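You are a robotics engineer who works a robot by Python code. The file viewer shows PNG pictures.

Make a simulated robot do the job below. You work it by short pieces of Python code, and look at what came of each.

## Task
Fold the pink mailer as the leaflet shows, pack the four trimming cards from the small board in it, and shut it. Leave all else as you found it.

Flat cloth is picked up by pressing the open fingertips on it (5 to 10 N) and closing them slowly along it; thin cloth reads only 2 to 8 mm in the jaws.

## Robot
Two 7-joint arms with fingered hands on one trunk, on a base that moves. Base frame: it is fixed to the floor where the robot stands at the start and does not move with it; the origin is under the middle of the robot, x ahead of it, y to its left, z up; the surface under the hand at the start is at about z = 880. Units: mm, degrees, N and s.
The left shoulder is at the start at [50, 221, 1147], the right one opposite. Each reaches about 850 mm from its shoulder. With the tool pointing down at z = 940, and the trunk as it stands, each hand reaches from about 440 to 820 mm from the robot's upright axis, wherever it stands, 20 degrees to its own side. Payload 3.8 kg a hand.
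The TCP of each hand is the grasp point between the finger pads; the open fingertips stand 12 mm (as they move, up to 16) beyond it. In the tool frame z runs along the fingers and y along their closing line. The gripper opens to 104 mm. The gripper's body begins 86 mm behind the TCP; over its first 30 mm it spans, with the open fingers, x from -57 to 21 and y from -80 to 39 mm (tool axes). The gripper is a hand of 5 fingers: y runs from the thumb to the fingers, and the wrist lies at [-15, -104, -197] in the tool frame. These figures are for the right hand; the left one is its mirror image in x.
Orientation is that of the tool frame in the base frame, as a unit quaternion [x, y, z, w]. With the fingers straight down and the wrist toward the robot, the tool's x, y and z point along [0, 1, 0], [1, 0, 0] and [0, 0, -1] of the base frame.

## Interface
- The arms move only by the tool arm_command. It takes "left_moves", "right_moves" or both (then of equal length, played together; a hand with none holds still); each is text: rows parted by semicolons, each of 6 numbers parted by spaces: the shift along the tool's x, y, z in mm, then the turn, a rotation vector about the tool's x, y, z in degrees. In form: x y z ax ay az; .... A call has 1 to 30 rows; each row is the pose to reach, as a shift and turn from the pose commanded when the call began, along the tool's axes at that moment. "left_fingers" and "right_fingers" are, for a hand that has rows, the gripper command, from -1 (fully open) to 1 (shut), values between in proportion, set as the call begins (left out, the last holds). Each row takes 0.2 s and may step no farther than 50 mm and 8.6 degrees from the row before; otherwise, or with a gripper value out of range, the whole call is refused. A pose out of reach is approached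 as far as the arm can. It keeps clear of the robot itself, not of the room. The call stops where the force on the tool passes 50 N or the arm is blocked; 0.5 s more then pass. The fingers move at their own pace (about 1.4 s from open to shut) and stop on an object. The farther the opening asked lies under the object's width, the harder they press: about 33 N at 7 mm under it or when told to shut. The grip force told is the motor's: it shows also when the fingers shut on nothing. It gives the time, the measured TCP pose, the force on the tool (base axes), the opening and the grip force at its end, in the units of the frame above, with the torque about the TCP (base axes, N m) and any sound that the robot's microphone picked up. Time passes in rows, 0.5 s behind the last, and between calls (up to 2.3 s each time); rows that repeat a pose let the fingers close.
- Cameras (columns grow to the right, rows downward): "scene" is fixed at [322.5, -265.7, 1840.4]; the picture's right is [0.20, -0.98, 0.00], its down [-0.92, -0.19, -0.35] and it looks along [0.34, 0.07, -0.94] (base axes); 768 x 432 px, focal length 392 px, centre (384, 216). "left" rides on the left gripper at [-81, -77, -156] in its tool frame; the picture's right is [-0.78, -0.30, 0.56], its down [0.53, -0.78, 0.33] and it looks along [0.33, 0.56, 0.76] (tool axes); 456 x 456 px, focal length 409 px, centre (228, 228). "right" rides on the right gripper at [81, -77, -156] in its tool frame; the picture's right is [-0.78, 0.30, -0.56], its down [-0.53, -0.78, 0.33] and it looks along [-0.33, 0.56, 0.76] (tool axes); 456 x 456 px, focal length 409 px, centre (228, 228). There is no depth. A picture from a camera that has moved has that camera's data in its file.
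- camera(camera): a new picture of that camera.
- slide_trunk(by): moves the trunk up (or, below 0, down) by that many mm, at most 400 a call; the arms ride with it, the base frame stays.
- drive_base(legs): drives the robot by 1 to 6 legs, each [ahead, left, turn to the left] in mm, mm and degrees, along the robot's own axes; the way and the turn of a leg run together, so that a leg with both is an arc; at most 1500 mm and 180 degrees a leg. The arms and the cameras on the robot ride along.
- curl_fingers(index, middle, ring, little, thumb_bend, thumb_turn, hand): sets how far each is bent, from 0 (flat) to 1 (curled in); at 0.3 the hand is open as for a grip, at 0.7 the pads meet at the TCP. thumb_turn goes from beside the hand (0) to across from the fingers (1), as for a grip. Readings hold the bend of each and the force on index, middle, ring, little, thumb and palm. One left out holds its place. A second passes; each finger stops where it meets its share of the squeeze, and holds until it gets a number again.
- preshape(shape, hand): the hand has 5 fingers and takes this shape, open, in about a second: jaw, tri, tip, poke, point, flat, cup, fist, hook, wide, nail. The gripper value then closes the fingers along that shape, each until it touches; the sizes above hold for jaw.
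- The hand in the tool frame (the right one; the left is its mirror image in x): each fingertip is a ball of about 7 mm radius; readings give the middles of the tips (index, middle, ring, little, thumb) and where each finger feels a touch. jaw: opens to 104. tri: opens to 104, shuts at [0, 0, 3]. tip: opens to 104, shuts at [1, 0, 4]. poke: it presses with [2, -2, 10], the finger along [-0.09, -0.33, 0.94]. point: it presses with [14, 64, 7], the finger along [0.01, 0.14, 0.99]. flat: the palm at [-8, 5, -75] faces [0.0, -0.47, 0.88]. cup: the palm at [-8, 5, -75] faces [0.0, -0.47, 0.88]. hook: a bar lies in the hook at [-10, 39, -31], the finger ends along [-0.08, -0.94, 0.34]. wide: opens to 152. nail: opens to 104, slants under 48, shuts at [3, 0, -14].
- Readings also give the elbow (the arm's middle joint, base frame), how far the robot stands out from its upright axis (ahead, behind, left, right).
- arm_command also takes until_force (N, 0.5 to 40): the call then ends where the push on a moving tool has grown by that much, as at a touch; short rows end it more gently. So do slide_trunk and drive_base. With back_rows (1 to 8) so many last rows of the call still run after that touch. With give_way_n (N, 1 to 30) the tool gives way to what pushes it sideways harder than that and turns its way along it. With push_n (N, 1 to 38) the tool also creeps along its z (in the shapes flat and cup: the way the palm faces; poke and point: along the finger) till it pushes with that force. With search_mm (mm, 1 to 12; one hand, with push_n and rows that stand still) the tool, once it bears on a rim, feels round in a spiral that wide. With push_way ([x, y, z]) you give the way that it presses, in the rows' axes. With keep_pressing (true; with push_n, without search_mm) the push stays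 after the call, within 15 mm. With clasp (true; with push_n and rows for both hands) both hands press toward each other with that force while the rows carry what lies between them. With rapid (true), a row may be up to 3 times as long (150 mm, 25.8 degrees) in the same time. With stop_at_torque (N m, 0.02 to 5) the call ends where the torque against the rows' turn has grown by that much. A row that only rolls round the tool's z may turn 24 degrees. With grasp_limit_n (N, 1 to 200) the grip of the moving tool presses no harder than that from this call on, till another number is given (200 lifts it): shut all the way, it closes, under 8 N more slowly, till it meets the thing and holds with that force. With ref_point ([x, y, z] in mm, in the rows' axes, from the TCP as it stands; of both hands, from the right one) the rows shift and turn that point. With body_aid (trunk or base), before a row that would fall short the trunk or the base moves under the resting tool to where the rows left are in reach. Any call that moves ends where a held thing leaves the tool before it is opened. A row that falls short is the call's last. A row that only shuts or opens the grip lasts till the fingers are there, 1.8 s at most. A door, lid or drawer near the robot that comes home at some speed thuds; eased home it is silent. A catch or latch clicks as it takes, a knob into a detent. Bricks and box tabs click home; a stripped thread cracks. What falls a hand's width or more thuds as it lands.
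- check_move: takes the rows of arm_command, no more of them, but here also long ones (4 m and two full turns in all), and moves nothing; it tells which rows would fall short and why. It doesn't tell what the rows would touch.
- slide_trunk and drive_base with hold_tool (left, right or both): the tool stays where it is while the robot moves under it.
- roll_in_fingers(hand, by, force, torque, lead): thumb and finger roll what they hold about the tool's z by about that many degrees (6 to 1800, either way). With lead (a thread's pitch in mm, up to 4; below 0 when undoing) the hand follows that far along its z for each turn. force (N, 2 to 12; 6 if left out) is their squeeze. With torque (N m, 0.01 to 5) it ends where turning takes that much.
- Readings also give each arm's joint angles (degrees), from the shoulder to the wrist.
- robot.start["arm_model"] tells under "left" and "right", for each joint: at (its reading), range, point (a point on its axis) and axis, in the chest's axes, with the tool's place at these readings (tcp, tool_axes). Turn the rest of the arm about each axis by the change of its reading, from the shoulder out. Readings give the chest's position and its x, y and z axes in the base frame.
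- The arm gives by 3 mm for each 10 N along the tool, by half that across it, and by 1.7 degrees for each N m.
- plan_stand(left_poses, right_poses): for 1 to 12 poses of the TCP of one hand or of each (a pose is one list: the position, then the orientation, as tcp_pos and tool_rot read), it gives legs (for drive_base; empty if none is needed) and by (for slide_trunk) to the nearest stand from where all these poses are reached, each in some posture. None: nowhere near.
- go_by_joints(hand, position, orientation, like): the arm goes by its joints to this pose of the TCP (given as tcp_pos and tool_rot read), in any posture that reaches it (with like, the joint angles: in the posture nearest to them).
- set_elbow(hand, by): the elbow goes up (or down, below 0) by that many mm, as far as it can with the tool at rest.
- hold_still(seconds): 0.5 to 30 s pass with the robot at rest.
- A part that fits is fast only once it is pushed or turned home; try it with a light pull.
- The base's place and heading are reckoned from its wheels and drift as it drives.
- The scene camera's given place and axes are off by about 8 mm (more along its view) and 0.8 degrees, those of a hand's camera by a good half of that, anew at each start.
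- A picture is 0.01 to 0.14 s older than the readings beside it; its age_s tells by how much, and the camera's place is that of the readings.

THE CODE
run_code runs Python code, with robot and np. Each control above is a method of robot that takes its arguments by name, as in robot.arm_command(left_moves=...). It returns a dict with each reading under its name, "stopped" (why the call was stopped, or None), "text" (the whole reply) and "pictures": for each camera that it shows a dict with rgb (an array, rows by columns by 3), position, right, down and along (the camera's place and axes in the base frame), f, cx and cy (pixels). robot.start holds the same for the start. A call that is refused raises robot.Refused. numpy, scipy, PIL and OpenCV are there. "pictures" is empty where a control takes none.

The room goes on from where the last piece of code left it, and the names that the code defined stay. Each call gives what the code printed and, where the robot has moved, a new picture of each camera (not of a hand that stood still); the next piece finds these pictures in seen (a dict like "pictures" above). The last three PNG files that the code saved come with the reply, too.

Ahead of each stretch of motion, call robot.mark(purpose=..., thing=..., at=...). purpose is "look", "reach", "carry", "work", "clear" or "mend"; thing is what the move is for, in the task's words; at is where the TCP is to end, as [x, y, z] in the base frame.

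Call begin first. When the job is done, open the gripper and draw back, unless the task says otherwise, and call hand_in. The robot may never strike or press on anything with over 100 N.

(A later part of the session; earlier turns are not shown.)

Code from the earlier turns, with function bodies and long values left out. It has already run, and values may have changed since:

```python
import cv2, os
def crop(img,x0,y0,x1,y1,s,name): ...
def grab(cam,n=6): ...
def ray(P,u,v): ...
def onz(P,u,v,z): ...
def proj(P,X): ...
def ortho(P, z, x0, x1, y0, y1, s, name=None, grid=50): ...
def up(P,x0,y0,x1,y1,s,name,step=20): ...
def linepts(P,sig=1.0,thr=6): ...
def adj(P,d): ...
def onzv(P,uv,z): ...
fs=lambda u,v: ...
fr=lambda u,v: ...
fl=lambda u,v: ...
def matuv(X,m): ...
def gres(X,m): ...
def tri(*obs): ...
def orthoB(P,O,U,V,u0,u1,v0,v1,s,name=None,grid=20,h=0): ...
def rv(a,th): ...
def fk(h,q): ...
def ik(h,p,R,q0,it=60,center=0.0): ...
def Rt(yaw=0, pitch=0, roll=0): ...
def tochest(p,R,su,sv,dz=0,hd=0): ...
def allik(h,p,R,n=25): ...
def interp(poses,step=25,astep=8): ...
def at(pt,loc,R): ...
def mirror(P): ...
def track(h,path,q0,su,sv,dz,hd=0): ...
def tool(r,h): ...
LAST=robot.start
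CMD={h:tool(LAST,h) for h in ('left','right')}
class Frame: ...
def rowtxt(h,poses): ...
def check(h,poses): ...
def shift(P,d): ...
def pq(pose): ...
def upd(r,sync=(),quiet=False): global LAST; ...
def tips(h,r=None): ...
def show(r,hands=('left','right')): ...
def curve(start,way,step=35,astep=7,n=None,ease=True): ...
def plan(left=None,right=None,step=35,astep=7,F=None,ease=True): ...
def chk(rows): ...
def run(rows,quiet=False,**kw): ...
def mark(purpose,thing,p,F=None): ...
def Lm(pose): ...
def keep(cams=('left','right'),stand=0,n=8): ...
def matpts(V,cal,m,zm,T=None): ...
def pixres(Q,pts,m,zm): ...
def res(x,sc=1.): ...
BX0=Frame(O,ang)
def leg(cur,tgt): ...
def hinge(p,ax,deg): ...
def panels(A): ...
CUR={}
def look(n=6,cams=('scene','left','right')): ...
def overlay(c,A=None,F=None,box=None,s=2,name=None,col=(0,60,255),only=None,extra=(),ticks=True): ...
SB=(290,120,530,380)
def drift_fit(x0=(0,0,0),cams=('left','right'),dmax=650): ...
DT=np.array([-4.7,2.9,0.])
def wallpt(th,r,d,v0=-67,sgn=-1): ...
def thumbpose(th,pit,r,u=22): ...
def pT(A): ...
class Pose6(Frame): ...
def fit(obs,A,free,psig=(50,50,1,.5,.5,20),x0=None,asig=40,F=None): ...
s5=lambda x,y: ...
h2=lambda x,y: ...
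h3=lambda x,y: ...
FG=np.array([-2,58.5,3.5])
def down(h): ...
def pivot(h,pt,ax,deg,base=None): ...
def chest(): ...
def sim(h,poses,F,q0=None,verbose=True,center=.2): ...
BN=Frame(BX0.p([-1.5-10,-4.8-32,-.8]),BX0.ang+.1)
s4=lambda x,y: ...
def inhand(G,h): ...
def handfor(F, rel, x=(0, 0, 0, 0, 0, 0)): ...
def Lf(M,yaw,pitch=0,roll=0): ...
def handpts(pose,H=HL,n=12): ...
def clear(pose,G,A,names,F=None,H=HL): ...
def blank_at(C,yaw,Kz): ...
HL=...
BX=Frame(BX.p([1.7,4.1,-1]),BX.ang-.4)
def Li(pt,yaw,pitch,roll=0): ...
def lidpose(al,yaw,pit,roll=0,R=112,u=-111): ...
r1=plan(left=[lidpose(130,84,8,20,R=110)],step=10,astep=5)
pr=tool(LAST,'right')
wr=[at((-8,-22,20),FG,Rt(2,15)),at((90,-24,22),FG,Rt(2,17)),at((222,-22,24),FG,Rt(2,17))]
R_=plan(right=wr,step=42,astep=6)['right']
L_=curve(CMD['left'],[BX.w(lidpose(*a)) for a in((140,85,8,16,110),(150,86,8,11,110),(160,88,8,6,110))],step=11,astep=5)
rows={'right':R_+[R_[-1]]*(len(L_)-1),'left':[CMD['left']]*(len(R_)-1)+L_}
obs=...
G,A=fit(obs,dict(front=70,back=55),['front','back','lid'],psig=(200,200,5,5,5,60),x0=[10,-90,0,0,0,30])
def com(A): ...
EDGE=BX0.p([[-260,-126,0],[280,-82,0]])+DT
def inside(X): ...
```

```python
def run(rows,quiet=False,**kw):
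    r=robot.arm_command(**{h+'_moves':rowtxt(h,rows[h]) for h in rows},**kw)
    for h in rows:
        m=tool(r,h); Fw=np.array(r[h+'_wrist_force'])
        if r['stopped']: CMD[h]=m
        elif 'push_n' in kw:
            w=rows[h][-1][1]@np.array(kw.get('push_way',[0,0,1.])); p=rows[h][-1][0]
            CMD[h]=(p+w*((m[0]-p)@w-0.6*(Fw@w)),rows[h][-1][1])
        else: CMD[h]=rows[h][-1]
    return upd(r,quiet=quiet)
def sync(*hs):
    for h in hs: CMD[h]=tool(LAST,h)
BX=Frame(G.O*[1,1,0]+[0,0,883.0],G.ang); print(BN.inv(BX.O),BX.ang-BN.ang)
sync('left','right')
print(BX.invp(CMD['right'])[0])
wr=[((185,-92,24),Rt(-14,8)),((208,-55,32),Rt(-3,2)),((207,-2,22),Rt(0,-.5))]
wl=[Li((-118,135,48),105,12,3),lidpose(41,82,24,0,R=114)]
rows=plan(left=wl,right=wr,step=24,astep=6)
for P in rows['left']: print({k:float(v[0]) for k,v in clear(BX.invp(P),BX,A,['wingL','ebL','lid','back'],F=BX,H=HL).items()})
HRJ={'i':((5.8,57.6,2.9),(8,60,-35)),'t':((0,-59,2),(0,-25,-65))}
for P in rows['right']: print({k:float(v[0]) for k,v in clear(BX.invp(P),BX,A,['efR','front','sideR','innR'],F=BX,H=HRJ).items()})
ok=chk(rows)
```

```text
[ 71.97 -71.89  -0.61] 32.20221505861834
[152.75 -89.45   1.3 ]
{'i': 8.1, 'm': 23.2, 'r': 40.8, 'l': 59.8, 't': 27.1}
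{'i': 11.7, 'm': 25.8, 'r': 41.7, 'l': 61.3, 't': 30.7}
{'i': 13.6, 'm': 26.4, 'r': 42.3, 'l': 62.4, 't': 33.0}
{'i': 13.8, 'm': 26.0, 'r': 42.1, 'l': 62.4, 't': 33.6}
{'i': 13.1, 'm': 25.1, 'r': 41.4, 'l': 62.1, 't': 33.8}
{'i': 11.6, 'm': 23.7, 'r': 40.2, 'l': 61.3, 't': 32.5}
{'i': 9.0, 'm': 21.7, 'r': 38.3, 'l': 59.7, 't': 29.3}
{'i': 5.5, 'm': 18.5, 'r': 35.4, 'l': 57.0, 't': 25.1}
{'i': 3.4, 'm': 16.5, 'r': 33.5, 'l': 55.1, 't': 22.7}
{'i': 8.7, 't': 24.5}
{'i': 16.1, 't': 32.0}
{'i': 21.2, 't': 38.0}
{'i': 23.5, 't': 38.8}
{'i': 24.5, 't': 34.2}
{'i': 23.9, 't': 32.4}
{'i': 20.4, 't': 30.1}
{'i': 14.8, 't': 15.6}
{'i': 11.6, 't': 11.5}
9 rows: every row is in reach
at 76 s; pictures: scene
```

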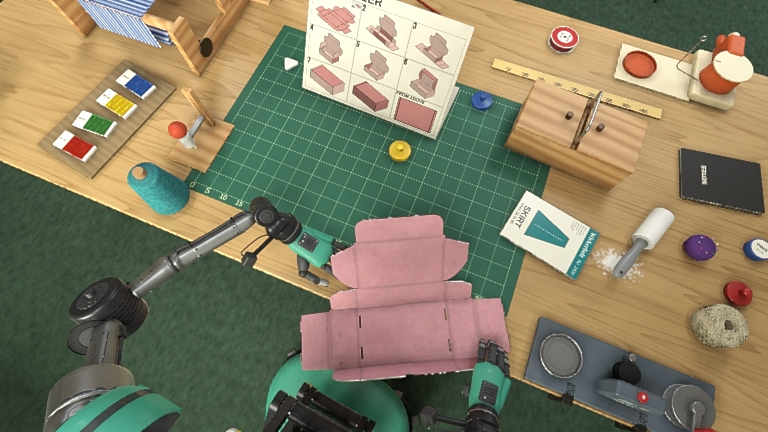

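```python
wl=[Li((-118,138,44),105,12,3),lidpose(35,82,24,0,R=114)]
rows=plan(left=wl,right=wr,step=24,astep=6)
if chk(rows):
    mark('mend','pink mailer',(207,-2,10))
    r=run(rows,right_fingers=-0.54)
    p,R=CMD['right']
    r=run({'right':[(p-[0,0,5],R),(p-[0,0,9],R)]+[(p-[0,0,10],R)]*5},push_n=14,push_way=down('right'))
    print(r['right_fingertips'])
```

```text
9 rows: every row is in reach
t 77.8 stopped: None | chest z 1250.9 | robot [44.3, -128.6, -14.6]
  left tcp(box) [-188.9  162.4    4.4] err [ 0.8  0.3 -0.5] 0.2 F(box) [-0.6 -0.5 -0.5] T [-0.04 -0.02 -0.01] open 50.6 ff [0.1, 0.1, 0.0, 0.1, 0.0, 0.1]
     q [7, 70, -37, 117, 92, -16, -40] tips [[-110, 161, 67], [-102, 185, 65], [-114, 205, 67], [-143, 224, 67], [-165, 127, 63]]
  right tcp(box) [206.3  -3.8  23.1] err [-0.7 -1.8  1.1] 0.3 F(box) [-0.3 -0.3  0.7] T [-0.01 -0.01 -0.01] open 78.2 ff [0.0, 0.0, 0.1, 0.1, 0.0, 0.0]
     q [40, 68, -53, 107, 67, -46, 3] tips [[200, 43, 19], [218, 43, 18], [234, 43, 22], [249, 45, 37], [205, -53, 21]]
t 79.8 stopped: None | chest z 1251.4 | robot [44.3, -128.6, -14.6]
   left_mean force [0.27, -0.24, -0.15]
   right_mean force [-0.99, -0.44, 16.16]
   right_touch [None, [-8.7, 45.5, 12.3], None, None, [3.8, -53.0, 11.5]]
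  left tcp(box) [-192.3  161.7    4.5] err [-2.6 -0.4 -0.4] 0.2 F(box) [ 0.4 -0.2 -0.5] T [ 0.01 -0.03  0.  ] open 50.6 ff [0.0, 0.1, 0.0, 0.0, 0.0, 0.0]
     q [7, 70, -37, 117, 92, -16, -40] tips [[-113, 160, 67], [-105, 184, 65], [-118, 205, 67], [-146, 223, 67], [-169, 126, 63]]
  right tcp(box) [204.8  -1.6  11. ] err [-2.2  0.4  9.6] 1.1 F(box) [ 0.1 -2.8 16. ] T [ 0.18 -0.09 -0.06] open 80.7 ff [0.0, 10.1, 0.0, 0.0, 5.0, 0.0]
     q [39, 67, -53, 106, 66, -44, 3] tips [[199, 46, 7], [216, 44, 7], [232, 46, 11], [248, 47, 26], [204, -49, 7]]
[[6.0, 47.1, 4.1], [-11.4, 45.3, 4.4], [-27.1, 47.4, 0.4], [-42.9, 48.6, -14.3], [0.8, -47.7, 4.0]]
at 80 s; pictures: scene, right, left
```

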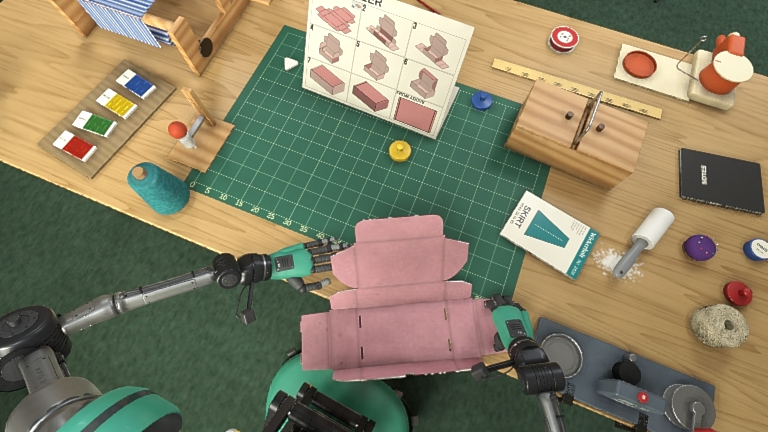

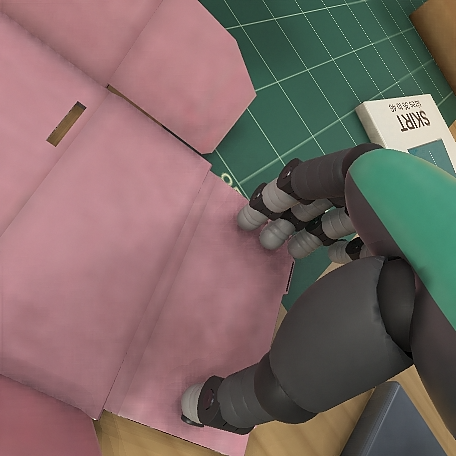

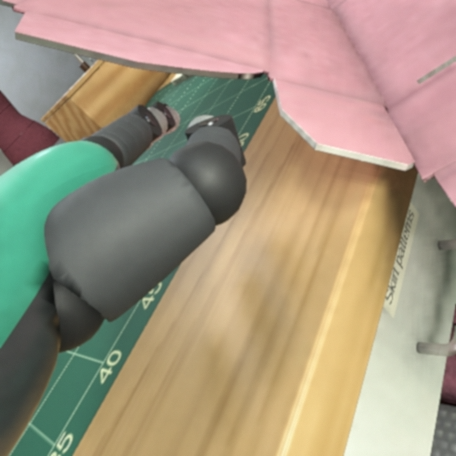

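```python
sync('left')
relL=BX.invp(CMD['left']); relR=BX.invp(CMD['right'])
a0=BX.ang; anch0=BX.p([207,0,0])
BT=Frame(BN.p([10,-2,-.6]),BN.ang+13); anch1=BT.p([207,0,0])
wl=[];wr=[]
for k in(.33,.66,1.):
    X=Frame([0,0,0],a0+(BT.ang-a0)*k); X.O=anch0+(anch1-anch0)*k-X.R@[207,0,0]
    wl.append(BN.invp(X.w(relL))); wr.append(BN.invp(X.w(relR)))
rows=plan(left=wl,right=wr,F=BN,step=16,astep=2.2)
if chk(rows):
    mark('mend','pink mailer',wr[-1][0],BN)
    BX=BT
    r=run(rows)
    look(3)
    overlay('left',A,s=2,name='a.png');overlay('right',A,s=2,name='b.png');overlay('scene',A,box=SB,s=4,name='c.png');
```

```text
11 rows: every row is in reach
t 83.3 stopped: None | chest z 1252.0 | robot [44.3, -128.5, -14.6]
   right_touch [[7.6, 42.5, 11.7], None, None, None, [0.9, -40.1, 12.7]]
  left tcp(box) [-191.9  163.5    4.5] err [ 0.4  1.8 -0. ] 0.4 F(box) [-1.2  0.1  0.8] T [ 0.01 -0.02  0.03] open 50.8 ff [0.0, 0.1, 0.0, 0.1, 0.0, 0.1]
     q [41, 38, -36, 62, 110, -63, -81] tips [[-113, 163, 67], [-105, 187, 65], [-117, 207, 67], [-146, 225, 67], [-168, 128, 63]]
  right tcp(box) [204.7  -3.2  12.1] err [-2.3 -1.2 10.7] 0.6 F(box) [ 1.4 -0.6 16.1] T [-0.13  0.01  0.02] open 69.3 ff [5.6, 0.2, 0.0, 0.0, 9.8, 0.0]
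     q [37, 59, -52, 110, 41, -56, 37] tips [[199, 36, 7], [216, 41, 8], [232, 44, 12], [248, 45, 27], [207, -38, 8]]
at 83 s; pictures: scene, right, left, a.png, b.png, c.png
```

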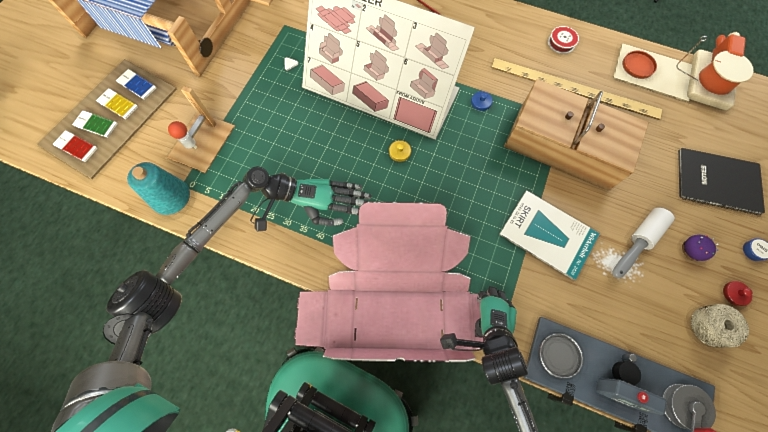

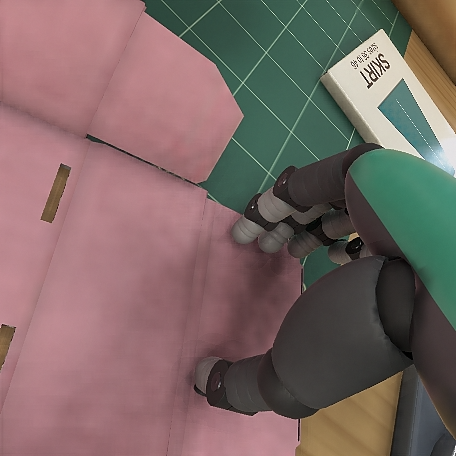

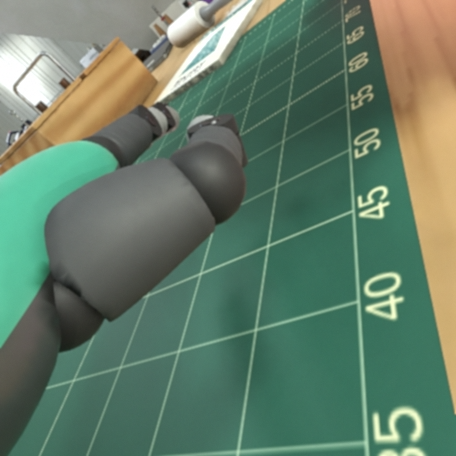

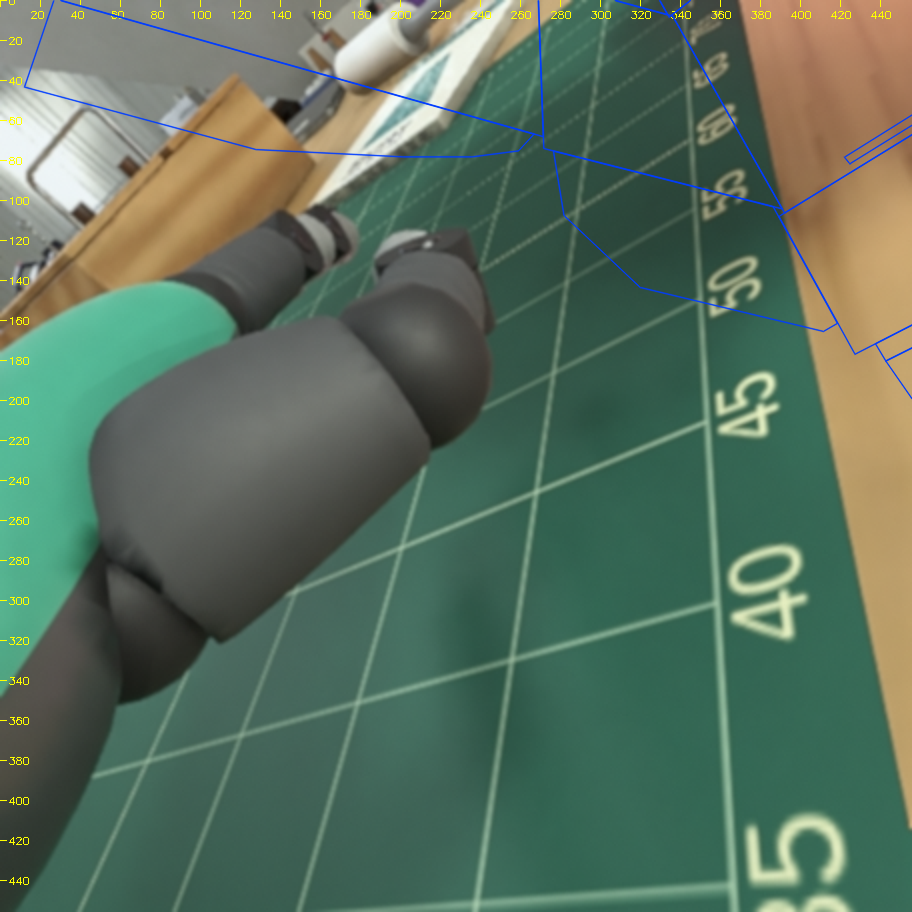

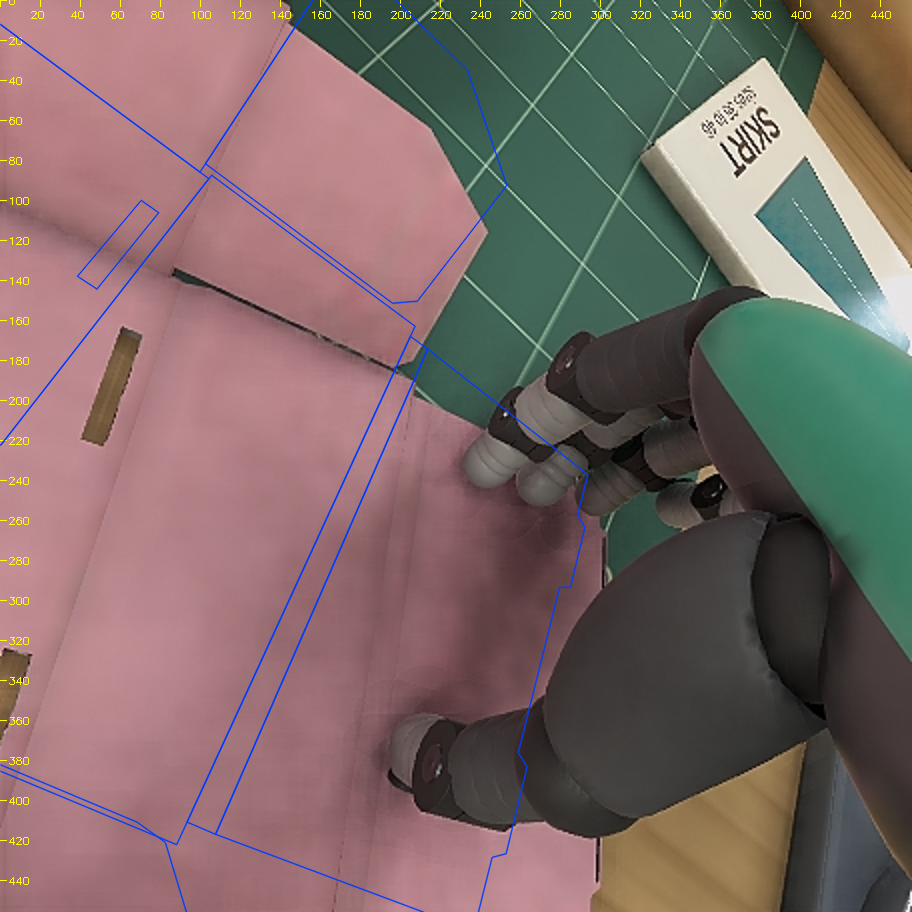

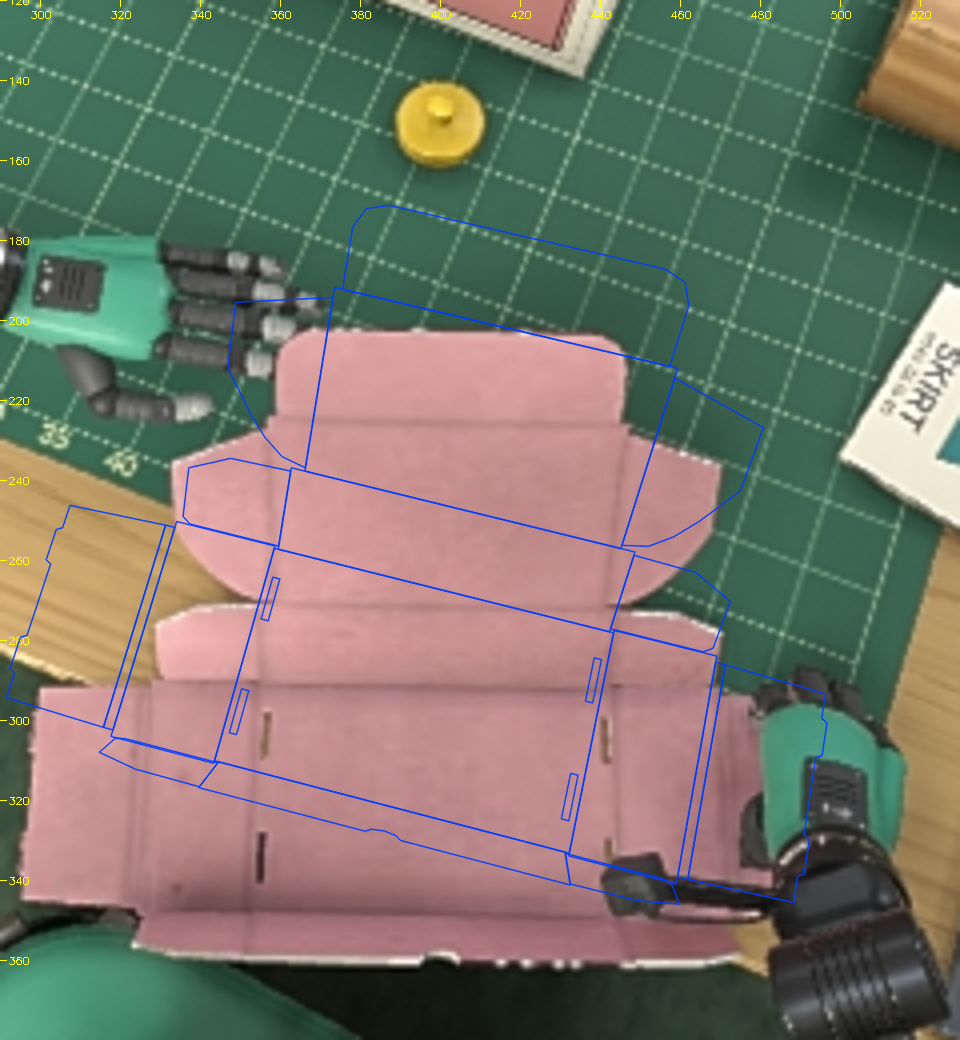

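```python
obs=[('scene',s4(722,465),'wingR',(151.5,236)),('scene',s4(172,463),'wingL',(-151.5,236)),('scene',s4(605,740),'floor',(102,35.5)),('scene',s4(266,734),'floor',(-102,35.5)),('scene',s4(261,857),'floor',(-102,-35.5)),
('scene',s4(40,688),'innL',(-240,62)),('scene',s4(22,900),'innL',(-240,-62)),('scene',s4(155,625),'ebL',(-168,112)),('scene',s4(627,428),'lid',(97,260.5)),('scene',s4(133,944),'efL',(-168,-112)),
('right',h2(111,386),'floor',(102,35.5)),('right',h2(174,272),'floor',(106,68)),('right',h2(487,233),'ebR',(168,112)),('right',h2(432,130),'ebR',(143,126.5)),('right',h2(416,376),'sideR',(172,68.5)),('right',h2(605,500),'innR',(240,62),(240,-62))]
G,A=fit(obs,dict(front=70,back=52),['front','back','lid'],psig=(200,200,5,5,5,60),x0=[0,-50,0,0,0,14])
print(BN.inv(G.O),G.ang-BN.ang)
pts=np.array([[-240,62,0],[-108,67,0],[0,67,0],[108,67,0],[172,68,0],[240,62,0],[240,-62,0],[108,-67,0],[-108,-67,0],[0,0,0],com(A)[0]])
print(inside(G.p(pts)).round())
# mat front edge
sc=CUR['scene']
for uv in((s4(0,440)),(s4(170,520)),s4(866,785)): print('mat edge',inside(onz(sc,*uv,882)))
overlay('right',A,G,s=2,name='b.png');
```

```text
pose [ 26.  -54.7   1.5  -2.9  -1.1  13.3] {'front': '63.8±1.9', 'back': '59.2±1.9', 'lid': '-2.7±2.3'} res [ 0.9  0.7 -1.6 -2.1  2.  -1.   1.3 -0.   1.3 -0.2  2.  -0.6  0.2  0.6  0.7  1.6  0.5  0.1  0.3 -0.  -1.1 -0.8 -3.   1.4  1.  -0.8  0.4 -3.3 -1.7
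  2.4 -0.6]
[ 47.62 -49.46   0.93] 26.32113906504536
[-11.  43.  83. 123. 148. 167.  52.  -1. -81.  21.  65.]
mat edge [118.93]
mat edge [113.06]
mat edge [125.48]
at 83 s; pictures: b.png
```

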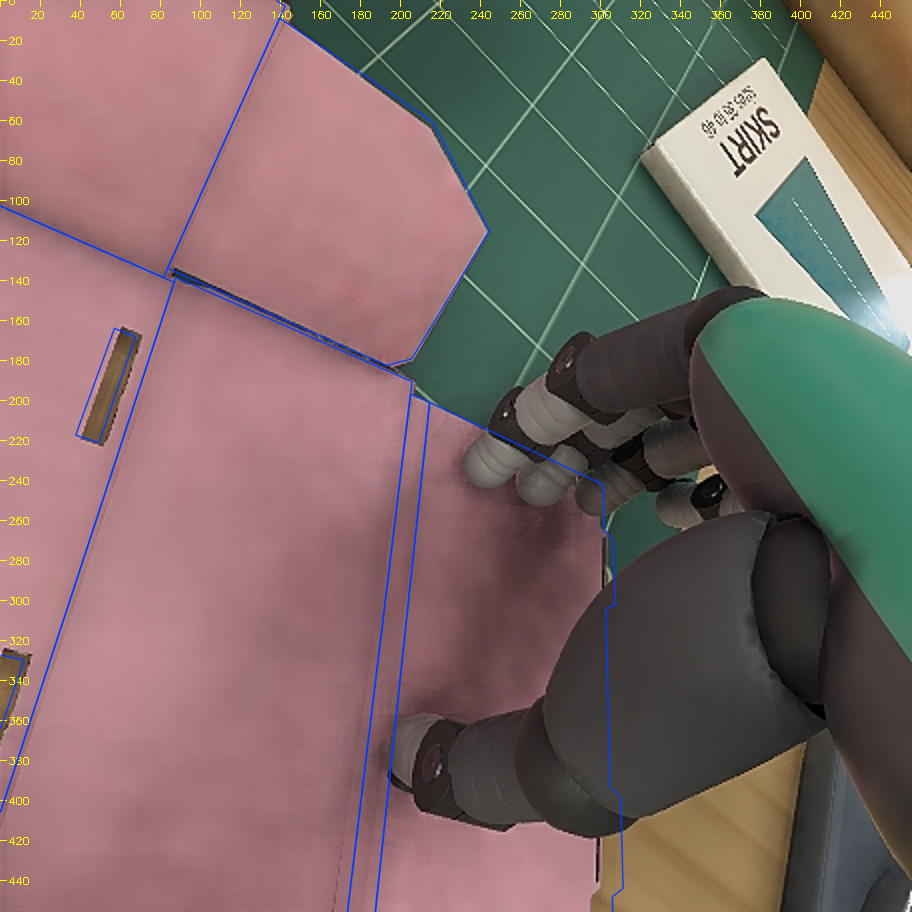

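```python
BX=Frame(G.O*[1,1,0]+[0,0,883.0],G.ang)
sync('left'); relR=BX.invp(CMD['right']); print(BX.inv(tips('right')).round())
c0=BX.p([108,67,0]); a0=BX.ang; a1=-9.9
nin=np.array([np.cos(np.radians(a1)),np.sin(np.radians(a1)),0])
wr=[]
for k in(.33,.66,1.):
    X=Frame([0,0,0],a0+(a1-a0)*k); X.O=c0-nin*6*min(1,2*k)-X.R@[108,67,0]
    wr.append(BN.invp(X.w(relR)))
print(BN.inv(X.O),inside(X.O))
wl=[BN.invp(X.w(lidpose(34,78,24,0,R=114)))]
rows=plan(left=wl,right=wr,F=BN,step=16,astep=2.2)
if chk(rows):
    mark('mend','pink mailer',wr[-1][0],BN)
    BX=X
    r=run(rows)
    look(3)
    overlay('left',A,s=2,name='a.png');overlay('right',A,s=2,name='b.png');overlay('scene',A,box=SB,s=4,name='c.png');
```

```text
[[190.  48.   7.]
 [207.  49.   8.]
 [223.  49.  12.]
 [239.  46.  27.]
 [180. -26.   8.]]
[ 13.37 -23.51  -0.61] [49.36]
11 rows: every row is in reach
t 86.3 stopped: None | chest z 1251.9 | robot [44.3, -128.6, -14.6]
   right_touch [None, [-9.7, 47.1, 10.4], None, None, [-2.9, -44.4, 10.7]]
  left tcp(box) [-188.1  156.8    0.2] err [ 1.6 -1.  -3. ] 0.3 F(box) [-0.6 -0.4 -0.2] T [0.01 0.03 0.  ] open 50.5 ff [0.1, 0.1, 0.0, 0.0, 0.0, 0.1]
     q [44, 35, -38, 58, 109, -66, -83] tips [[-110, 161, 63], [-103, 186, 61], [-117, 205, 63], [-147, 221, 63], [-162, 123, 59]]
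  right tcp(box) [188.2  12.1  11.2] err [-0.1  2.5  9.8] 1.0 F(box) [ 3.   3.7 15. ] T [-0.15 -0.06  0.2 ] open 72.3 ff [0.1, 5.1, 0.0, 0.0, 13.5, 0.0]
     q [31, 57, -50, 121, 23, -74, 65] tips [[193, 59, 7], [208, 55, 8], [225, 52, 11], [241, 50, 26], [184, -28, 8]]
at 86 s; pictures: scene, right, left, a.png, b.png, c.png
```

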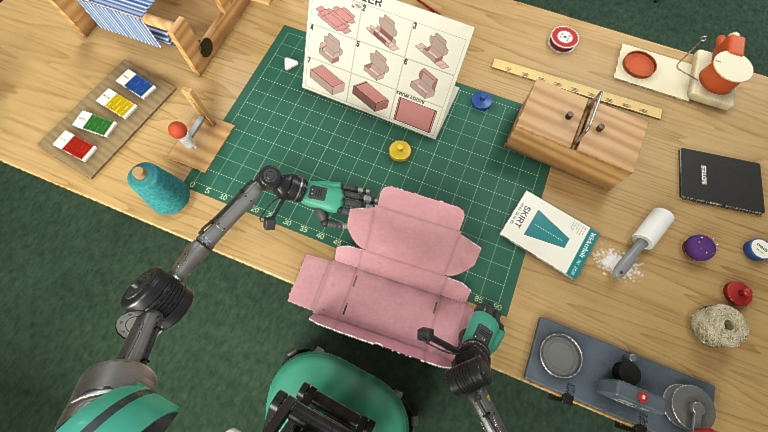

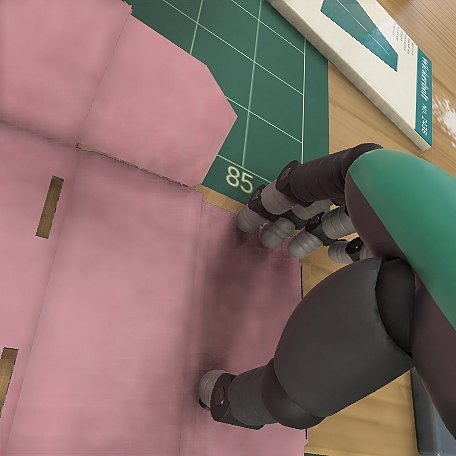

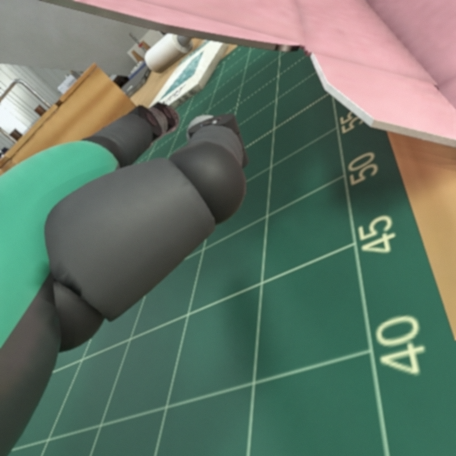

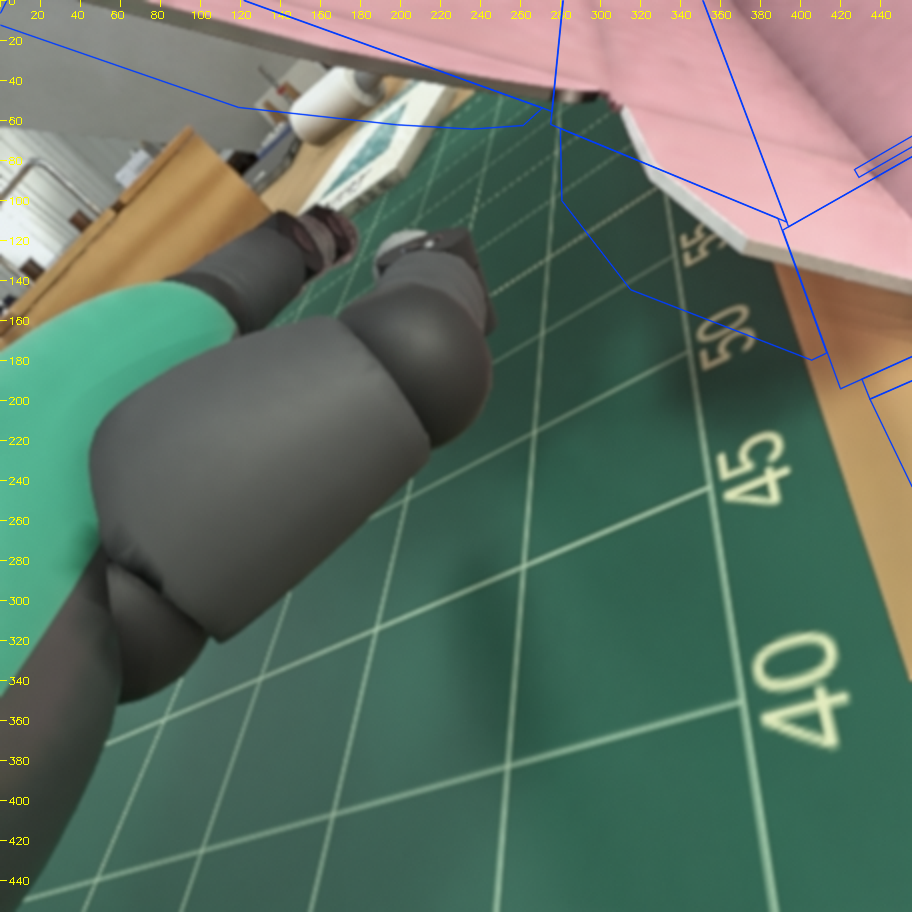

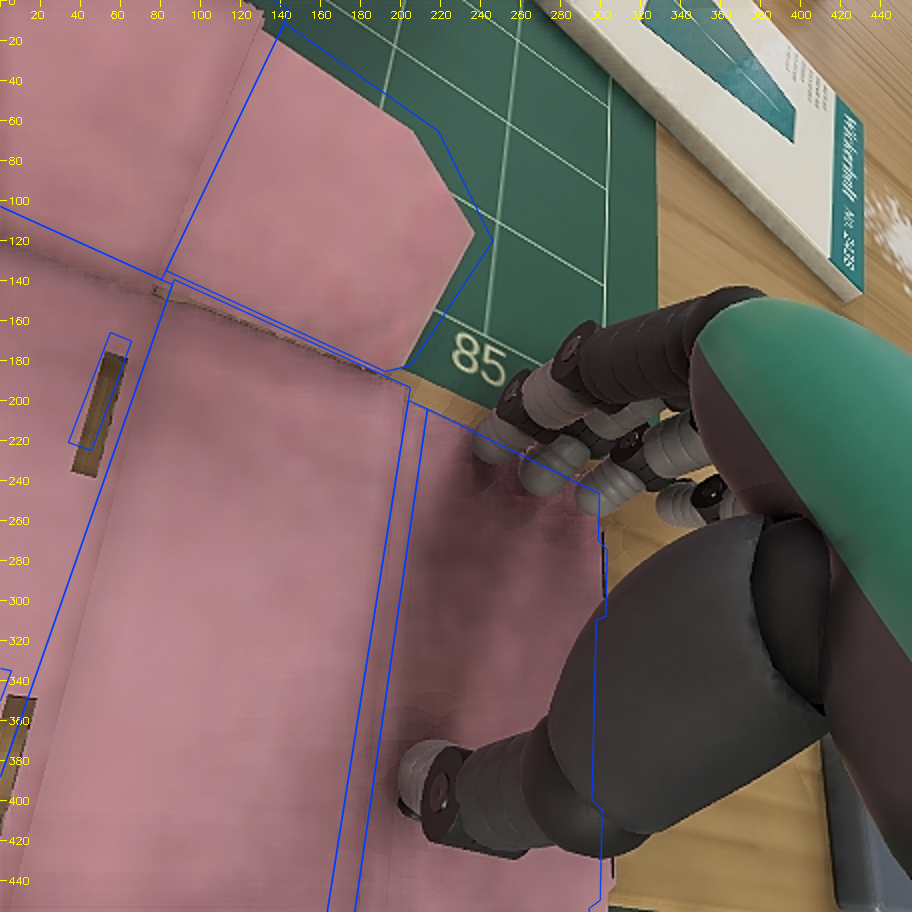

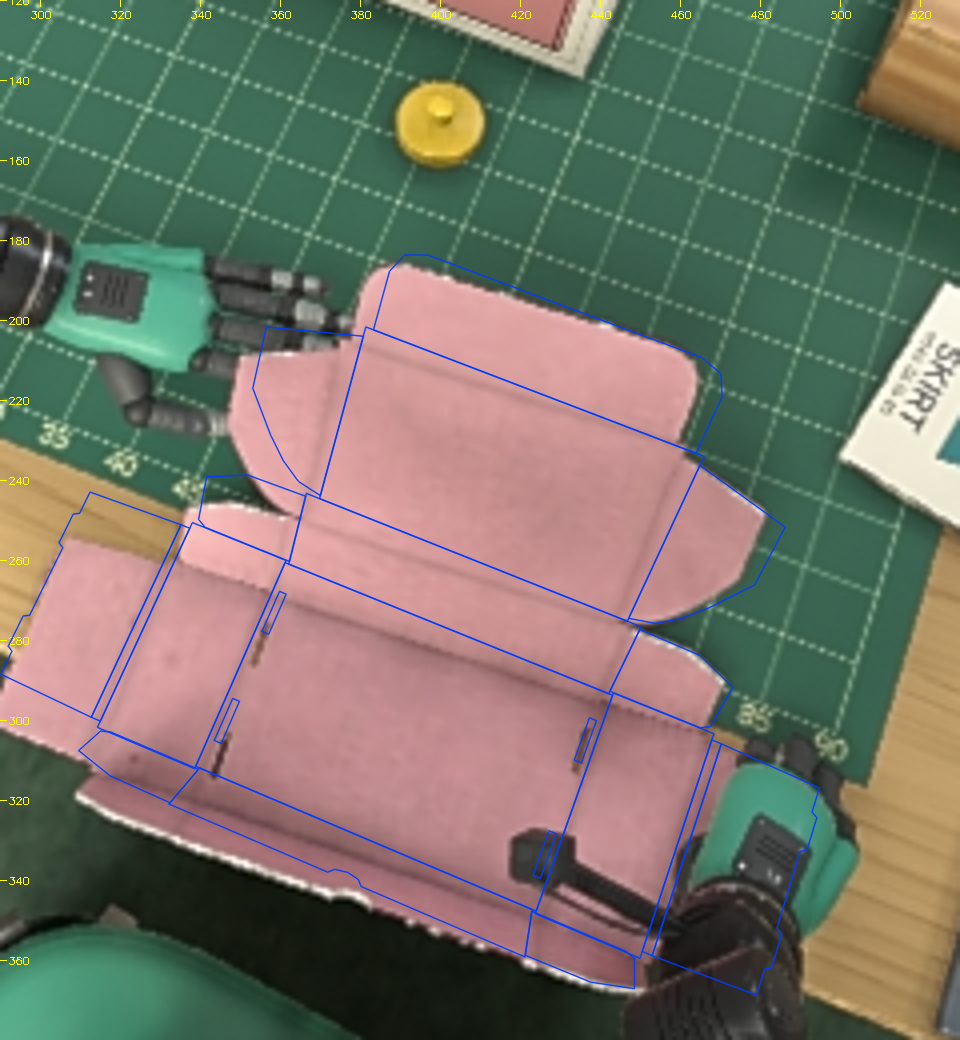

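```python
look()
from PIL import Image
A0=dict(front=70,back=54)
print(panels({}).keys())
overlay('scene',A0,BX,box=SB,s=4,name='a.png')
overlay('left',A0,BX,s=2,name='b.png')
overlay('right',A0,BX,s=2,name='c.png')
```

```text
Traceback (most recent call last):
  File "code67", line 4, in <module>
    print(panels({}).keys())
          ~~~~~~^^^^
  File "code21", line 14, in panels
    Tl=Tb@hinge((0,130.5,0),(1,0,0),A['lid']); add('lid',Tl,[(-97,130.5),(-97,260.5),(97,260.5),(97,130.5)])
                                    ~^^^^^^^
KeyError: 'lid'
at 86 s; pictures: none, as the robot has not moved
```

```python
Z=dict(front=0,back=0,lid=0,tuck=0,efL=0,efR=0,ebL=0,ebR=0,sideL=0,sideR=0,topL=0,topR=0,innL=0,innR=0,wingL=0,wingR=0)
A0=dict(Z,front=70,back=54)
P=panels(A0); print(type(P)); 
print(list(P.keys()) if isinstance(P,dict) else P[0])
overlay('scene',A0,BX,box=SB,s=4,name='a.png')
overlay('left',A0,BX,s=2,name='b.png')
overlay('right',A0,BX,s=2,name='c.png')
```

```text
<class 'dict'>
['floor', 'front', 'back', 'lid', 'tuck', 'efL', 'ebL', 'wingL', 'sideL', 'topL', 'innL', 'slotL1', 'slotL-1', 'efR', 'ebR', 'wingR', 'sideR', 'topR', 'innR', 'slotR1', 'slotR-1']
at 86 s; pictures: a.png, b.png, c.png
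```

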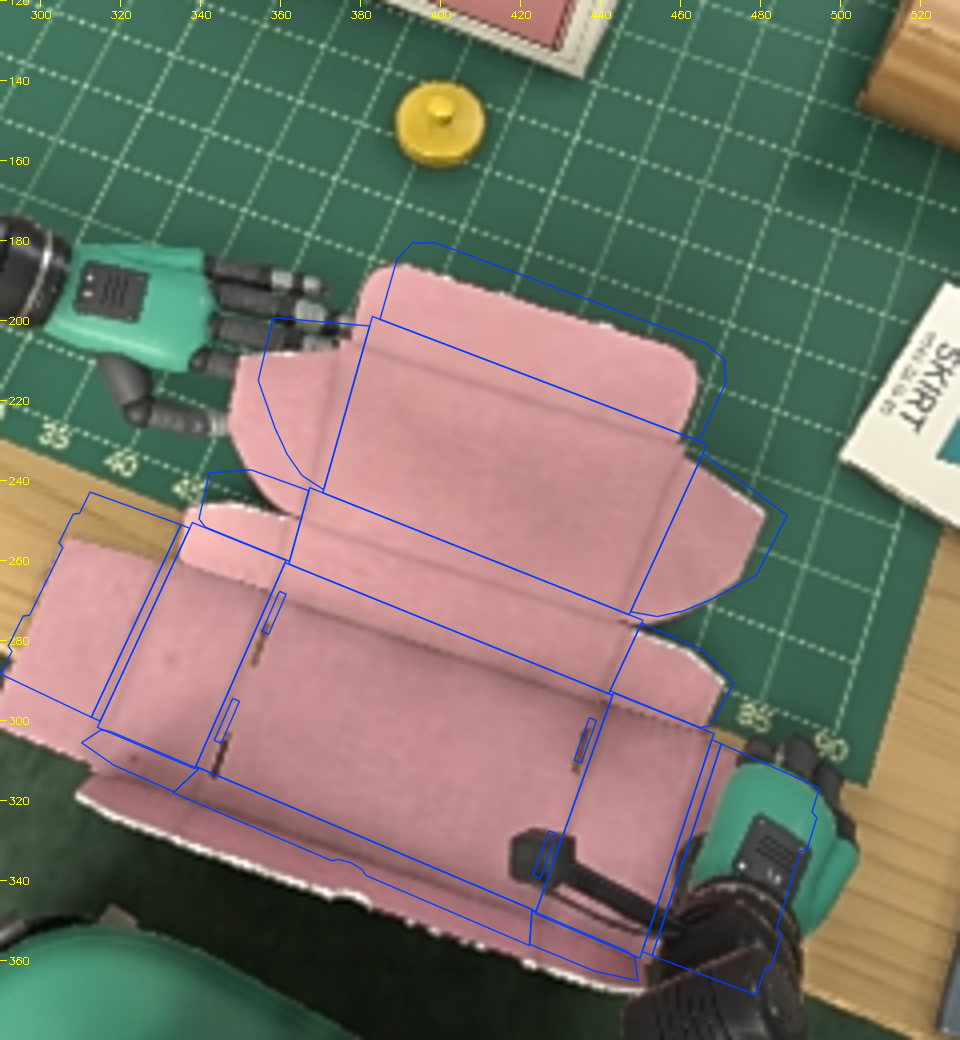

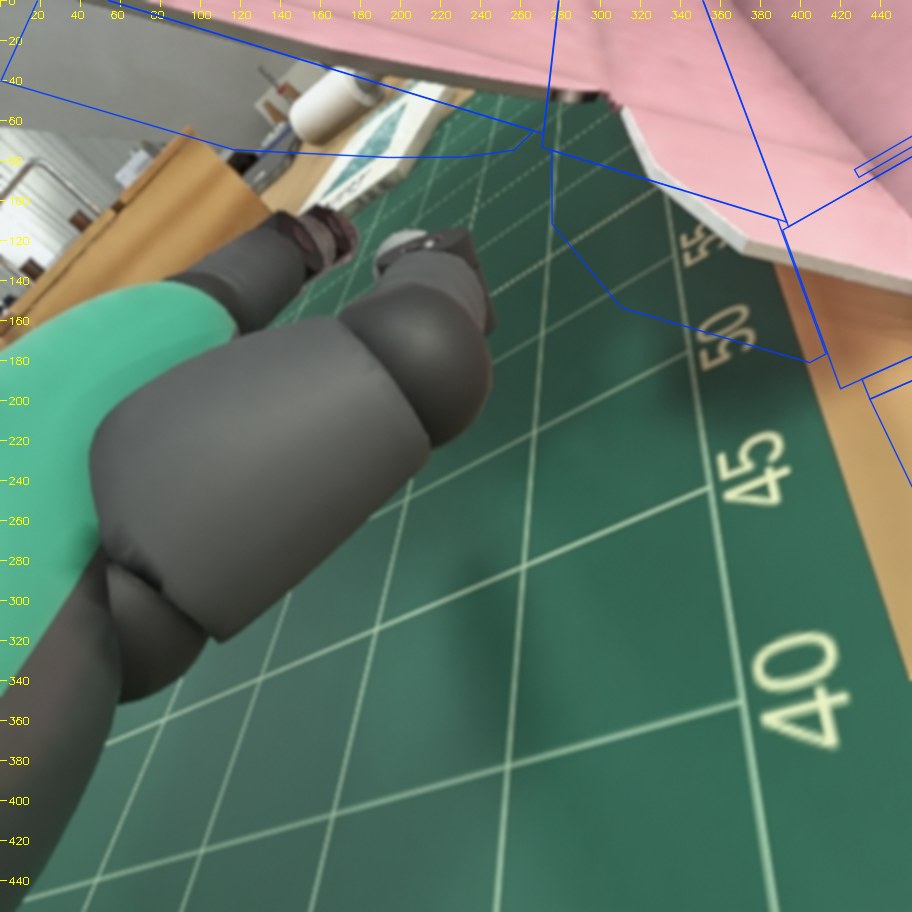

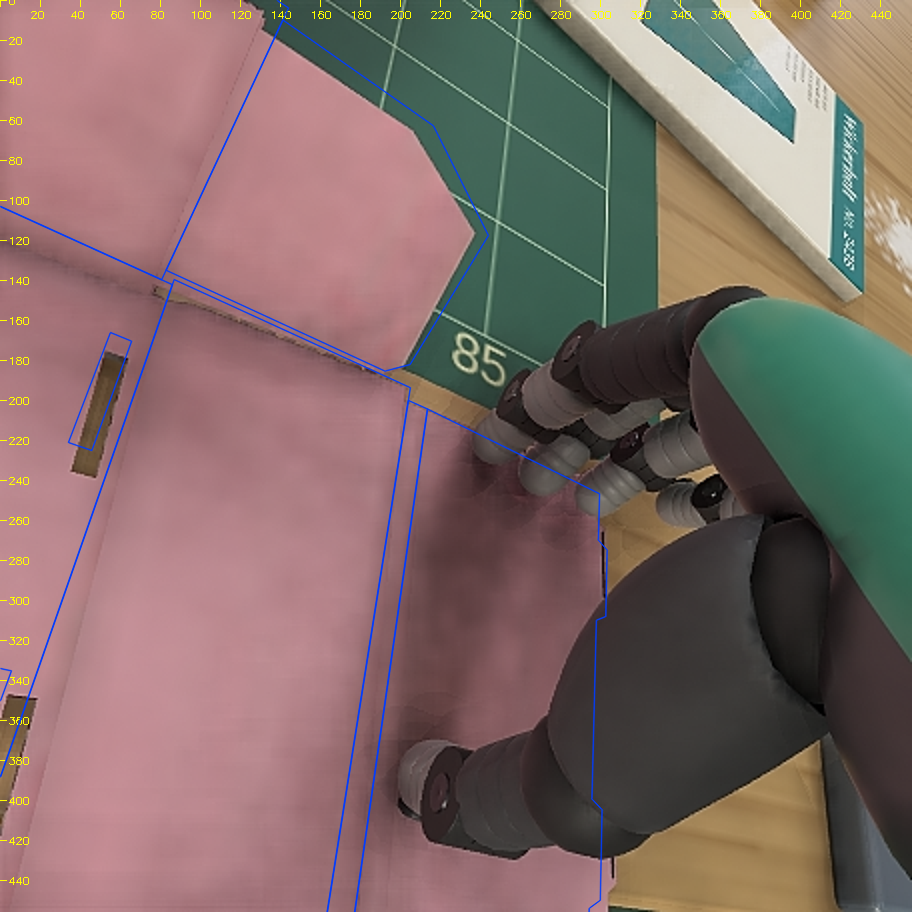

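```python
S=CUR['scene'];Lc=CUR['left'];Rc=CUR['right']
obs=[(S,s4(765,517),'wingR',(151.5,236)),(S,s4(239,355),'wingL',(-151.5,236)),(S,s4(259,648),'floor',(-101.7,35)),(S,s4(220,756),'floor',(-101.7,-35)),(S,s4(580,750),'floor',(101.7,35)),(S,s4(76,793),'efL',(-168,-112)),
(Rc,h2(99,414),'floor',(101.7,35)),(Rc,h2(155,290),'floor',(106,68)),(Rc,h2(474,233),'ebR',(168,112)),(Rc,h2(413,130),'ebR',(143,126.5)),(Lc,h2(748,240),'ebL',(-168,112)),(Lc,h2(657,170),'ebL',(-143,126.5))]
try:
    G,A=fit(obs,A0,['front','back'],psig=(50,50,2,0.5,0.5,20),F=BX)
except Exception as e:
    print(e)
    G,A=fit(obs,A0,['front','back'],psig=(50,50,2,0.5,0.5,20),F=BX)
print(G.__dict__,A)
print(inside(G.O), [inside(G.p((u,v,0))) for u,v in [(-108,-67),(108,-67),(-108,67),(108,67),(-240,-67),(-240,67),(240,-67),(240,67)]])
overlay('scene',A,G,box=SB,s=4,name='a.png')
```

```text
unhashable type: 'dict'
Traceback (most recent call last):
  File "code69", line 8, in <module>
    G,A=fit(obs,A0,['front','back'],psig=(50,50,2,0.5,0.5,20),F=BX)
        ~~~^^^^^^^^^^^^^^^^^^^^^^^^^^^^^^^^^^^^^^^^^^^^^^^^^^^^^^^^
  File "code26", line 26, in fit
    r=least_squares(res,np.r_[np.zeros(6) if x0 is None else x0,[A.get(k,0) for k in free]],loss='soft_l1',f_scale=2)
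  File "code26", line 20, in res
    c,uv,pn=o[:3]; P=CUR[c]; sg=.4 if c=='scene' else 1.2
                     ~~~^^^
TypeError: unhashable type: 'dict'
at 86 s; pictures: none, as the robot has not moved
```

```python
S,Lc,Rc='scene','left','right'
obs=[(S,s4(765,517),'wingR',(151.5,236)),(S,s4(239,355),'wingL',(-151.5,236)),(S,s4(259,648),'floor',(-101.7,35)),(S,s4(220,756),'floor',(-101.7,-35)),(S,s4(580,750),'floor',(101.7,35)),(S,s4(76,793),'efL',(-168,-112)),
(Rc,h2(99,414),'floor',(101.7,35)),(Rc,h2(155,290),'floor',(106,68)),(Rc,h2(474,233),'ebR',(168,112)),(Rc,h2(413,130),'ebR',(143,126.5)),(Lc,h2(748,240),'ebL',(-168,112)),(Lc,h2(657,170),'ebL',(-143,126.5))]
G,A=fit(obs,A0,['front','back'],psig=(50,50,2,0.5,0.5,20),F=BX)
print(G.__dict__,A)
print(inside(G.O), [round(float(inside(G.p((u,v,0))))) for u,v in [(-108,-67),(108,-67),(-108,67),(108,67),(-240,-67),(-240,67),(240,-67),(240,67)]])
overlay('scene',A,G,box=SB,s=4,name='a.png')
overlay('right',A,G,s=2,name='c.png')
```

```text
pose [  3.1 -12.5  -0.5  -0.2  -0.1   4.1] {'front': '67.2±1.4', 'back': '55.5±0.6'} res [ 2.5  0.2  0.7 -1.4  2.  -2.5  1.9 -0.7  1.6 -0.1  0.5  0.1 -2.4  0.5 -2.5  1.   0.2 -0.1  0.7 -1.7  2.5  1.3 -0.3 -2.7]
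{'O': array([ 436.8 , -261.61,  882.47]), 'R': array([[-0.1 ,  0.99,  0.  ],
       [-0.99, -0.1 ,  0.  ],
       [ 0.  , -0.  ,  1.  ]]), 'ang': np.float64(-5.798603013263339)} {'front': np.float64(67.16264693705556), 'back': np.float64(55.53365504103371), 'lid': 0, 'tuck': 0, 'efL': 0, 'efR': 0, 'ebL': 0, 'ebR': 0, 'sideL': 0, 'sideR': 0, 'topL': 0, 'topR': 0, 'innL': 0, 'innR': 0, 'wingL': 0, 'wingR': 0}
[36.86] [-38, -22, 95, 112, -49, 85, -11, 122]
at 86 s; pictures: a.png, c.png
```

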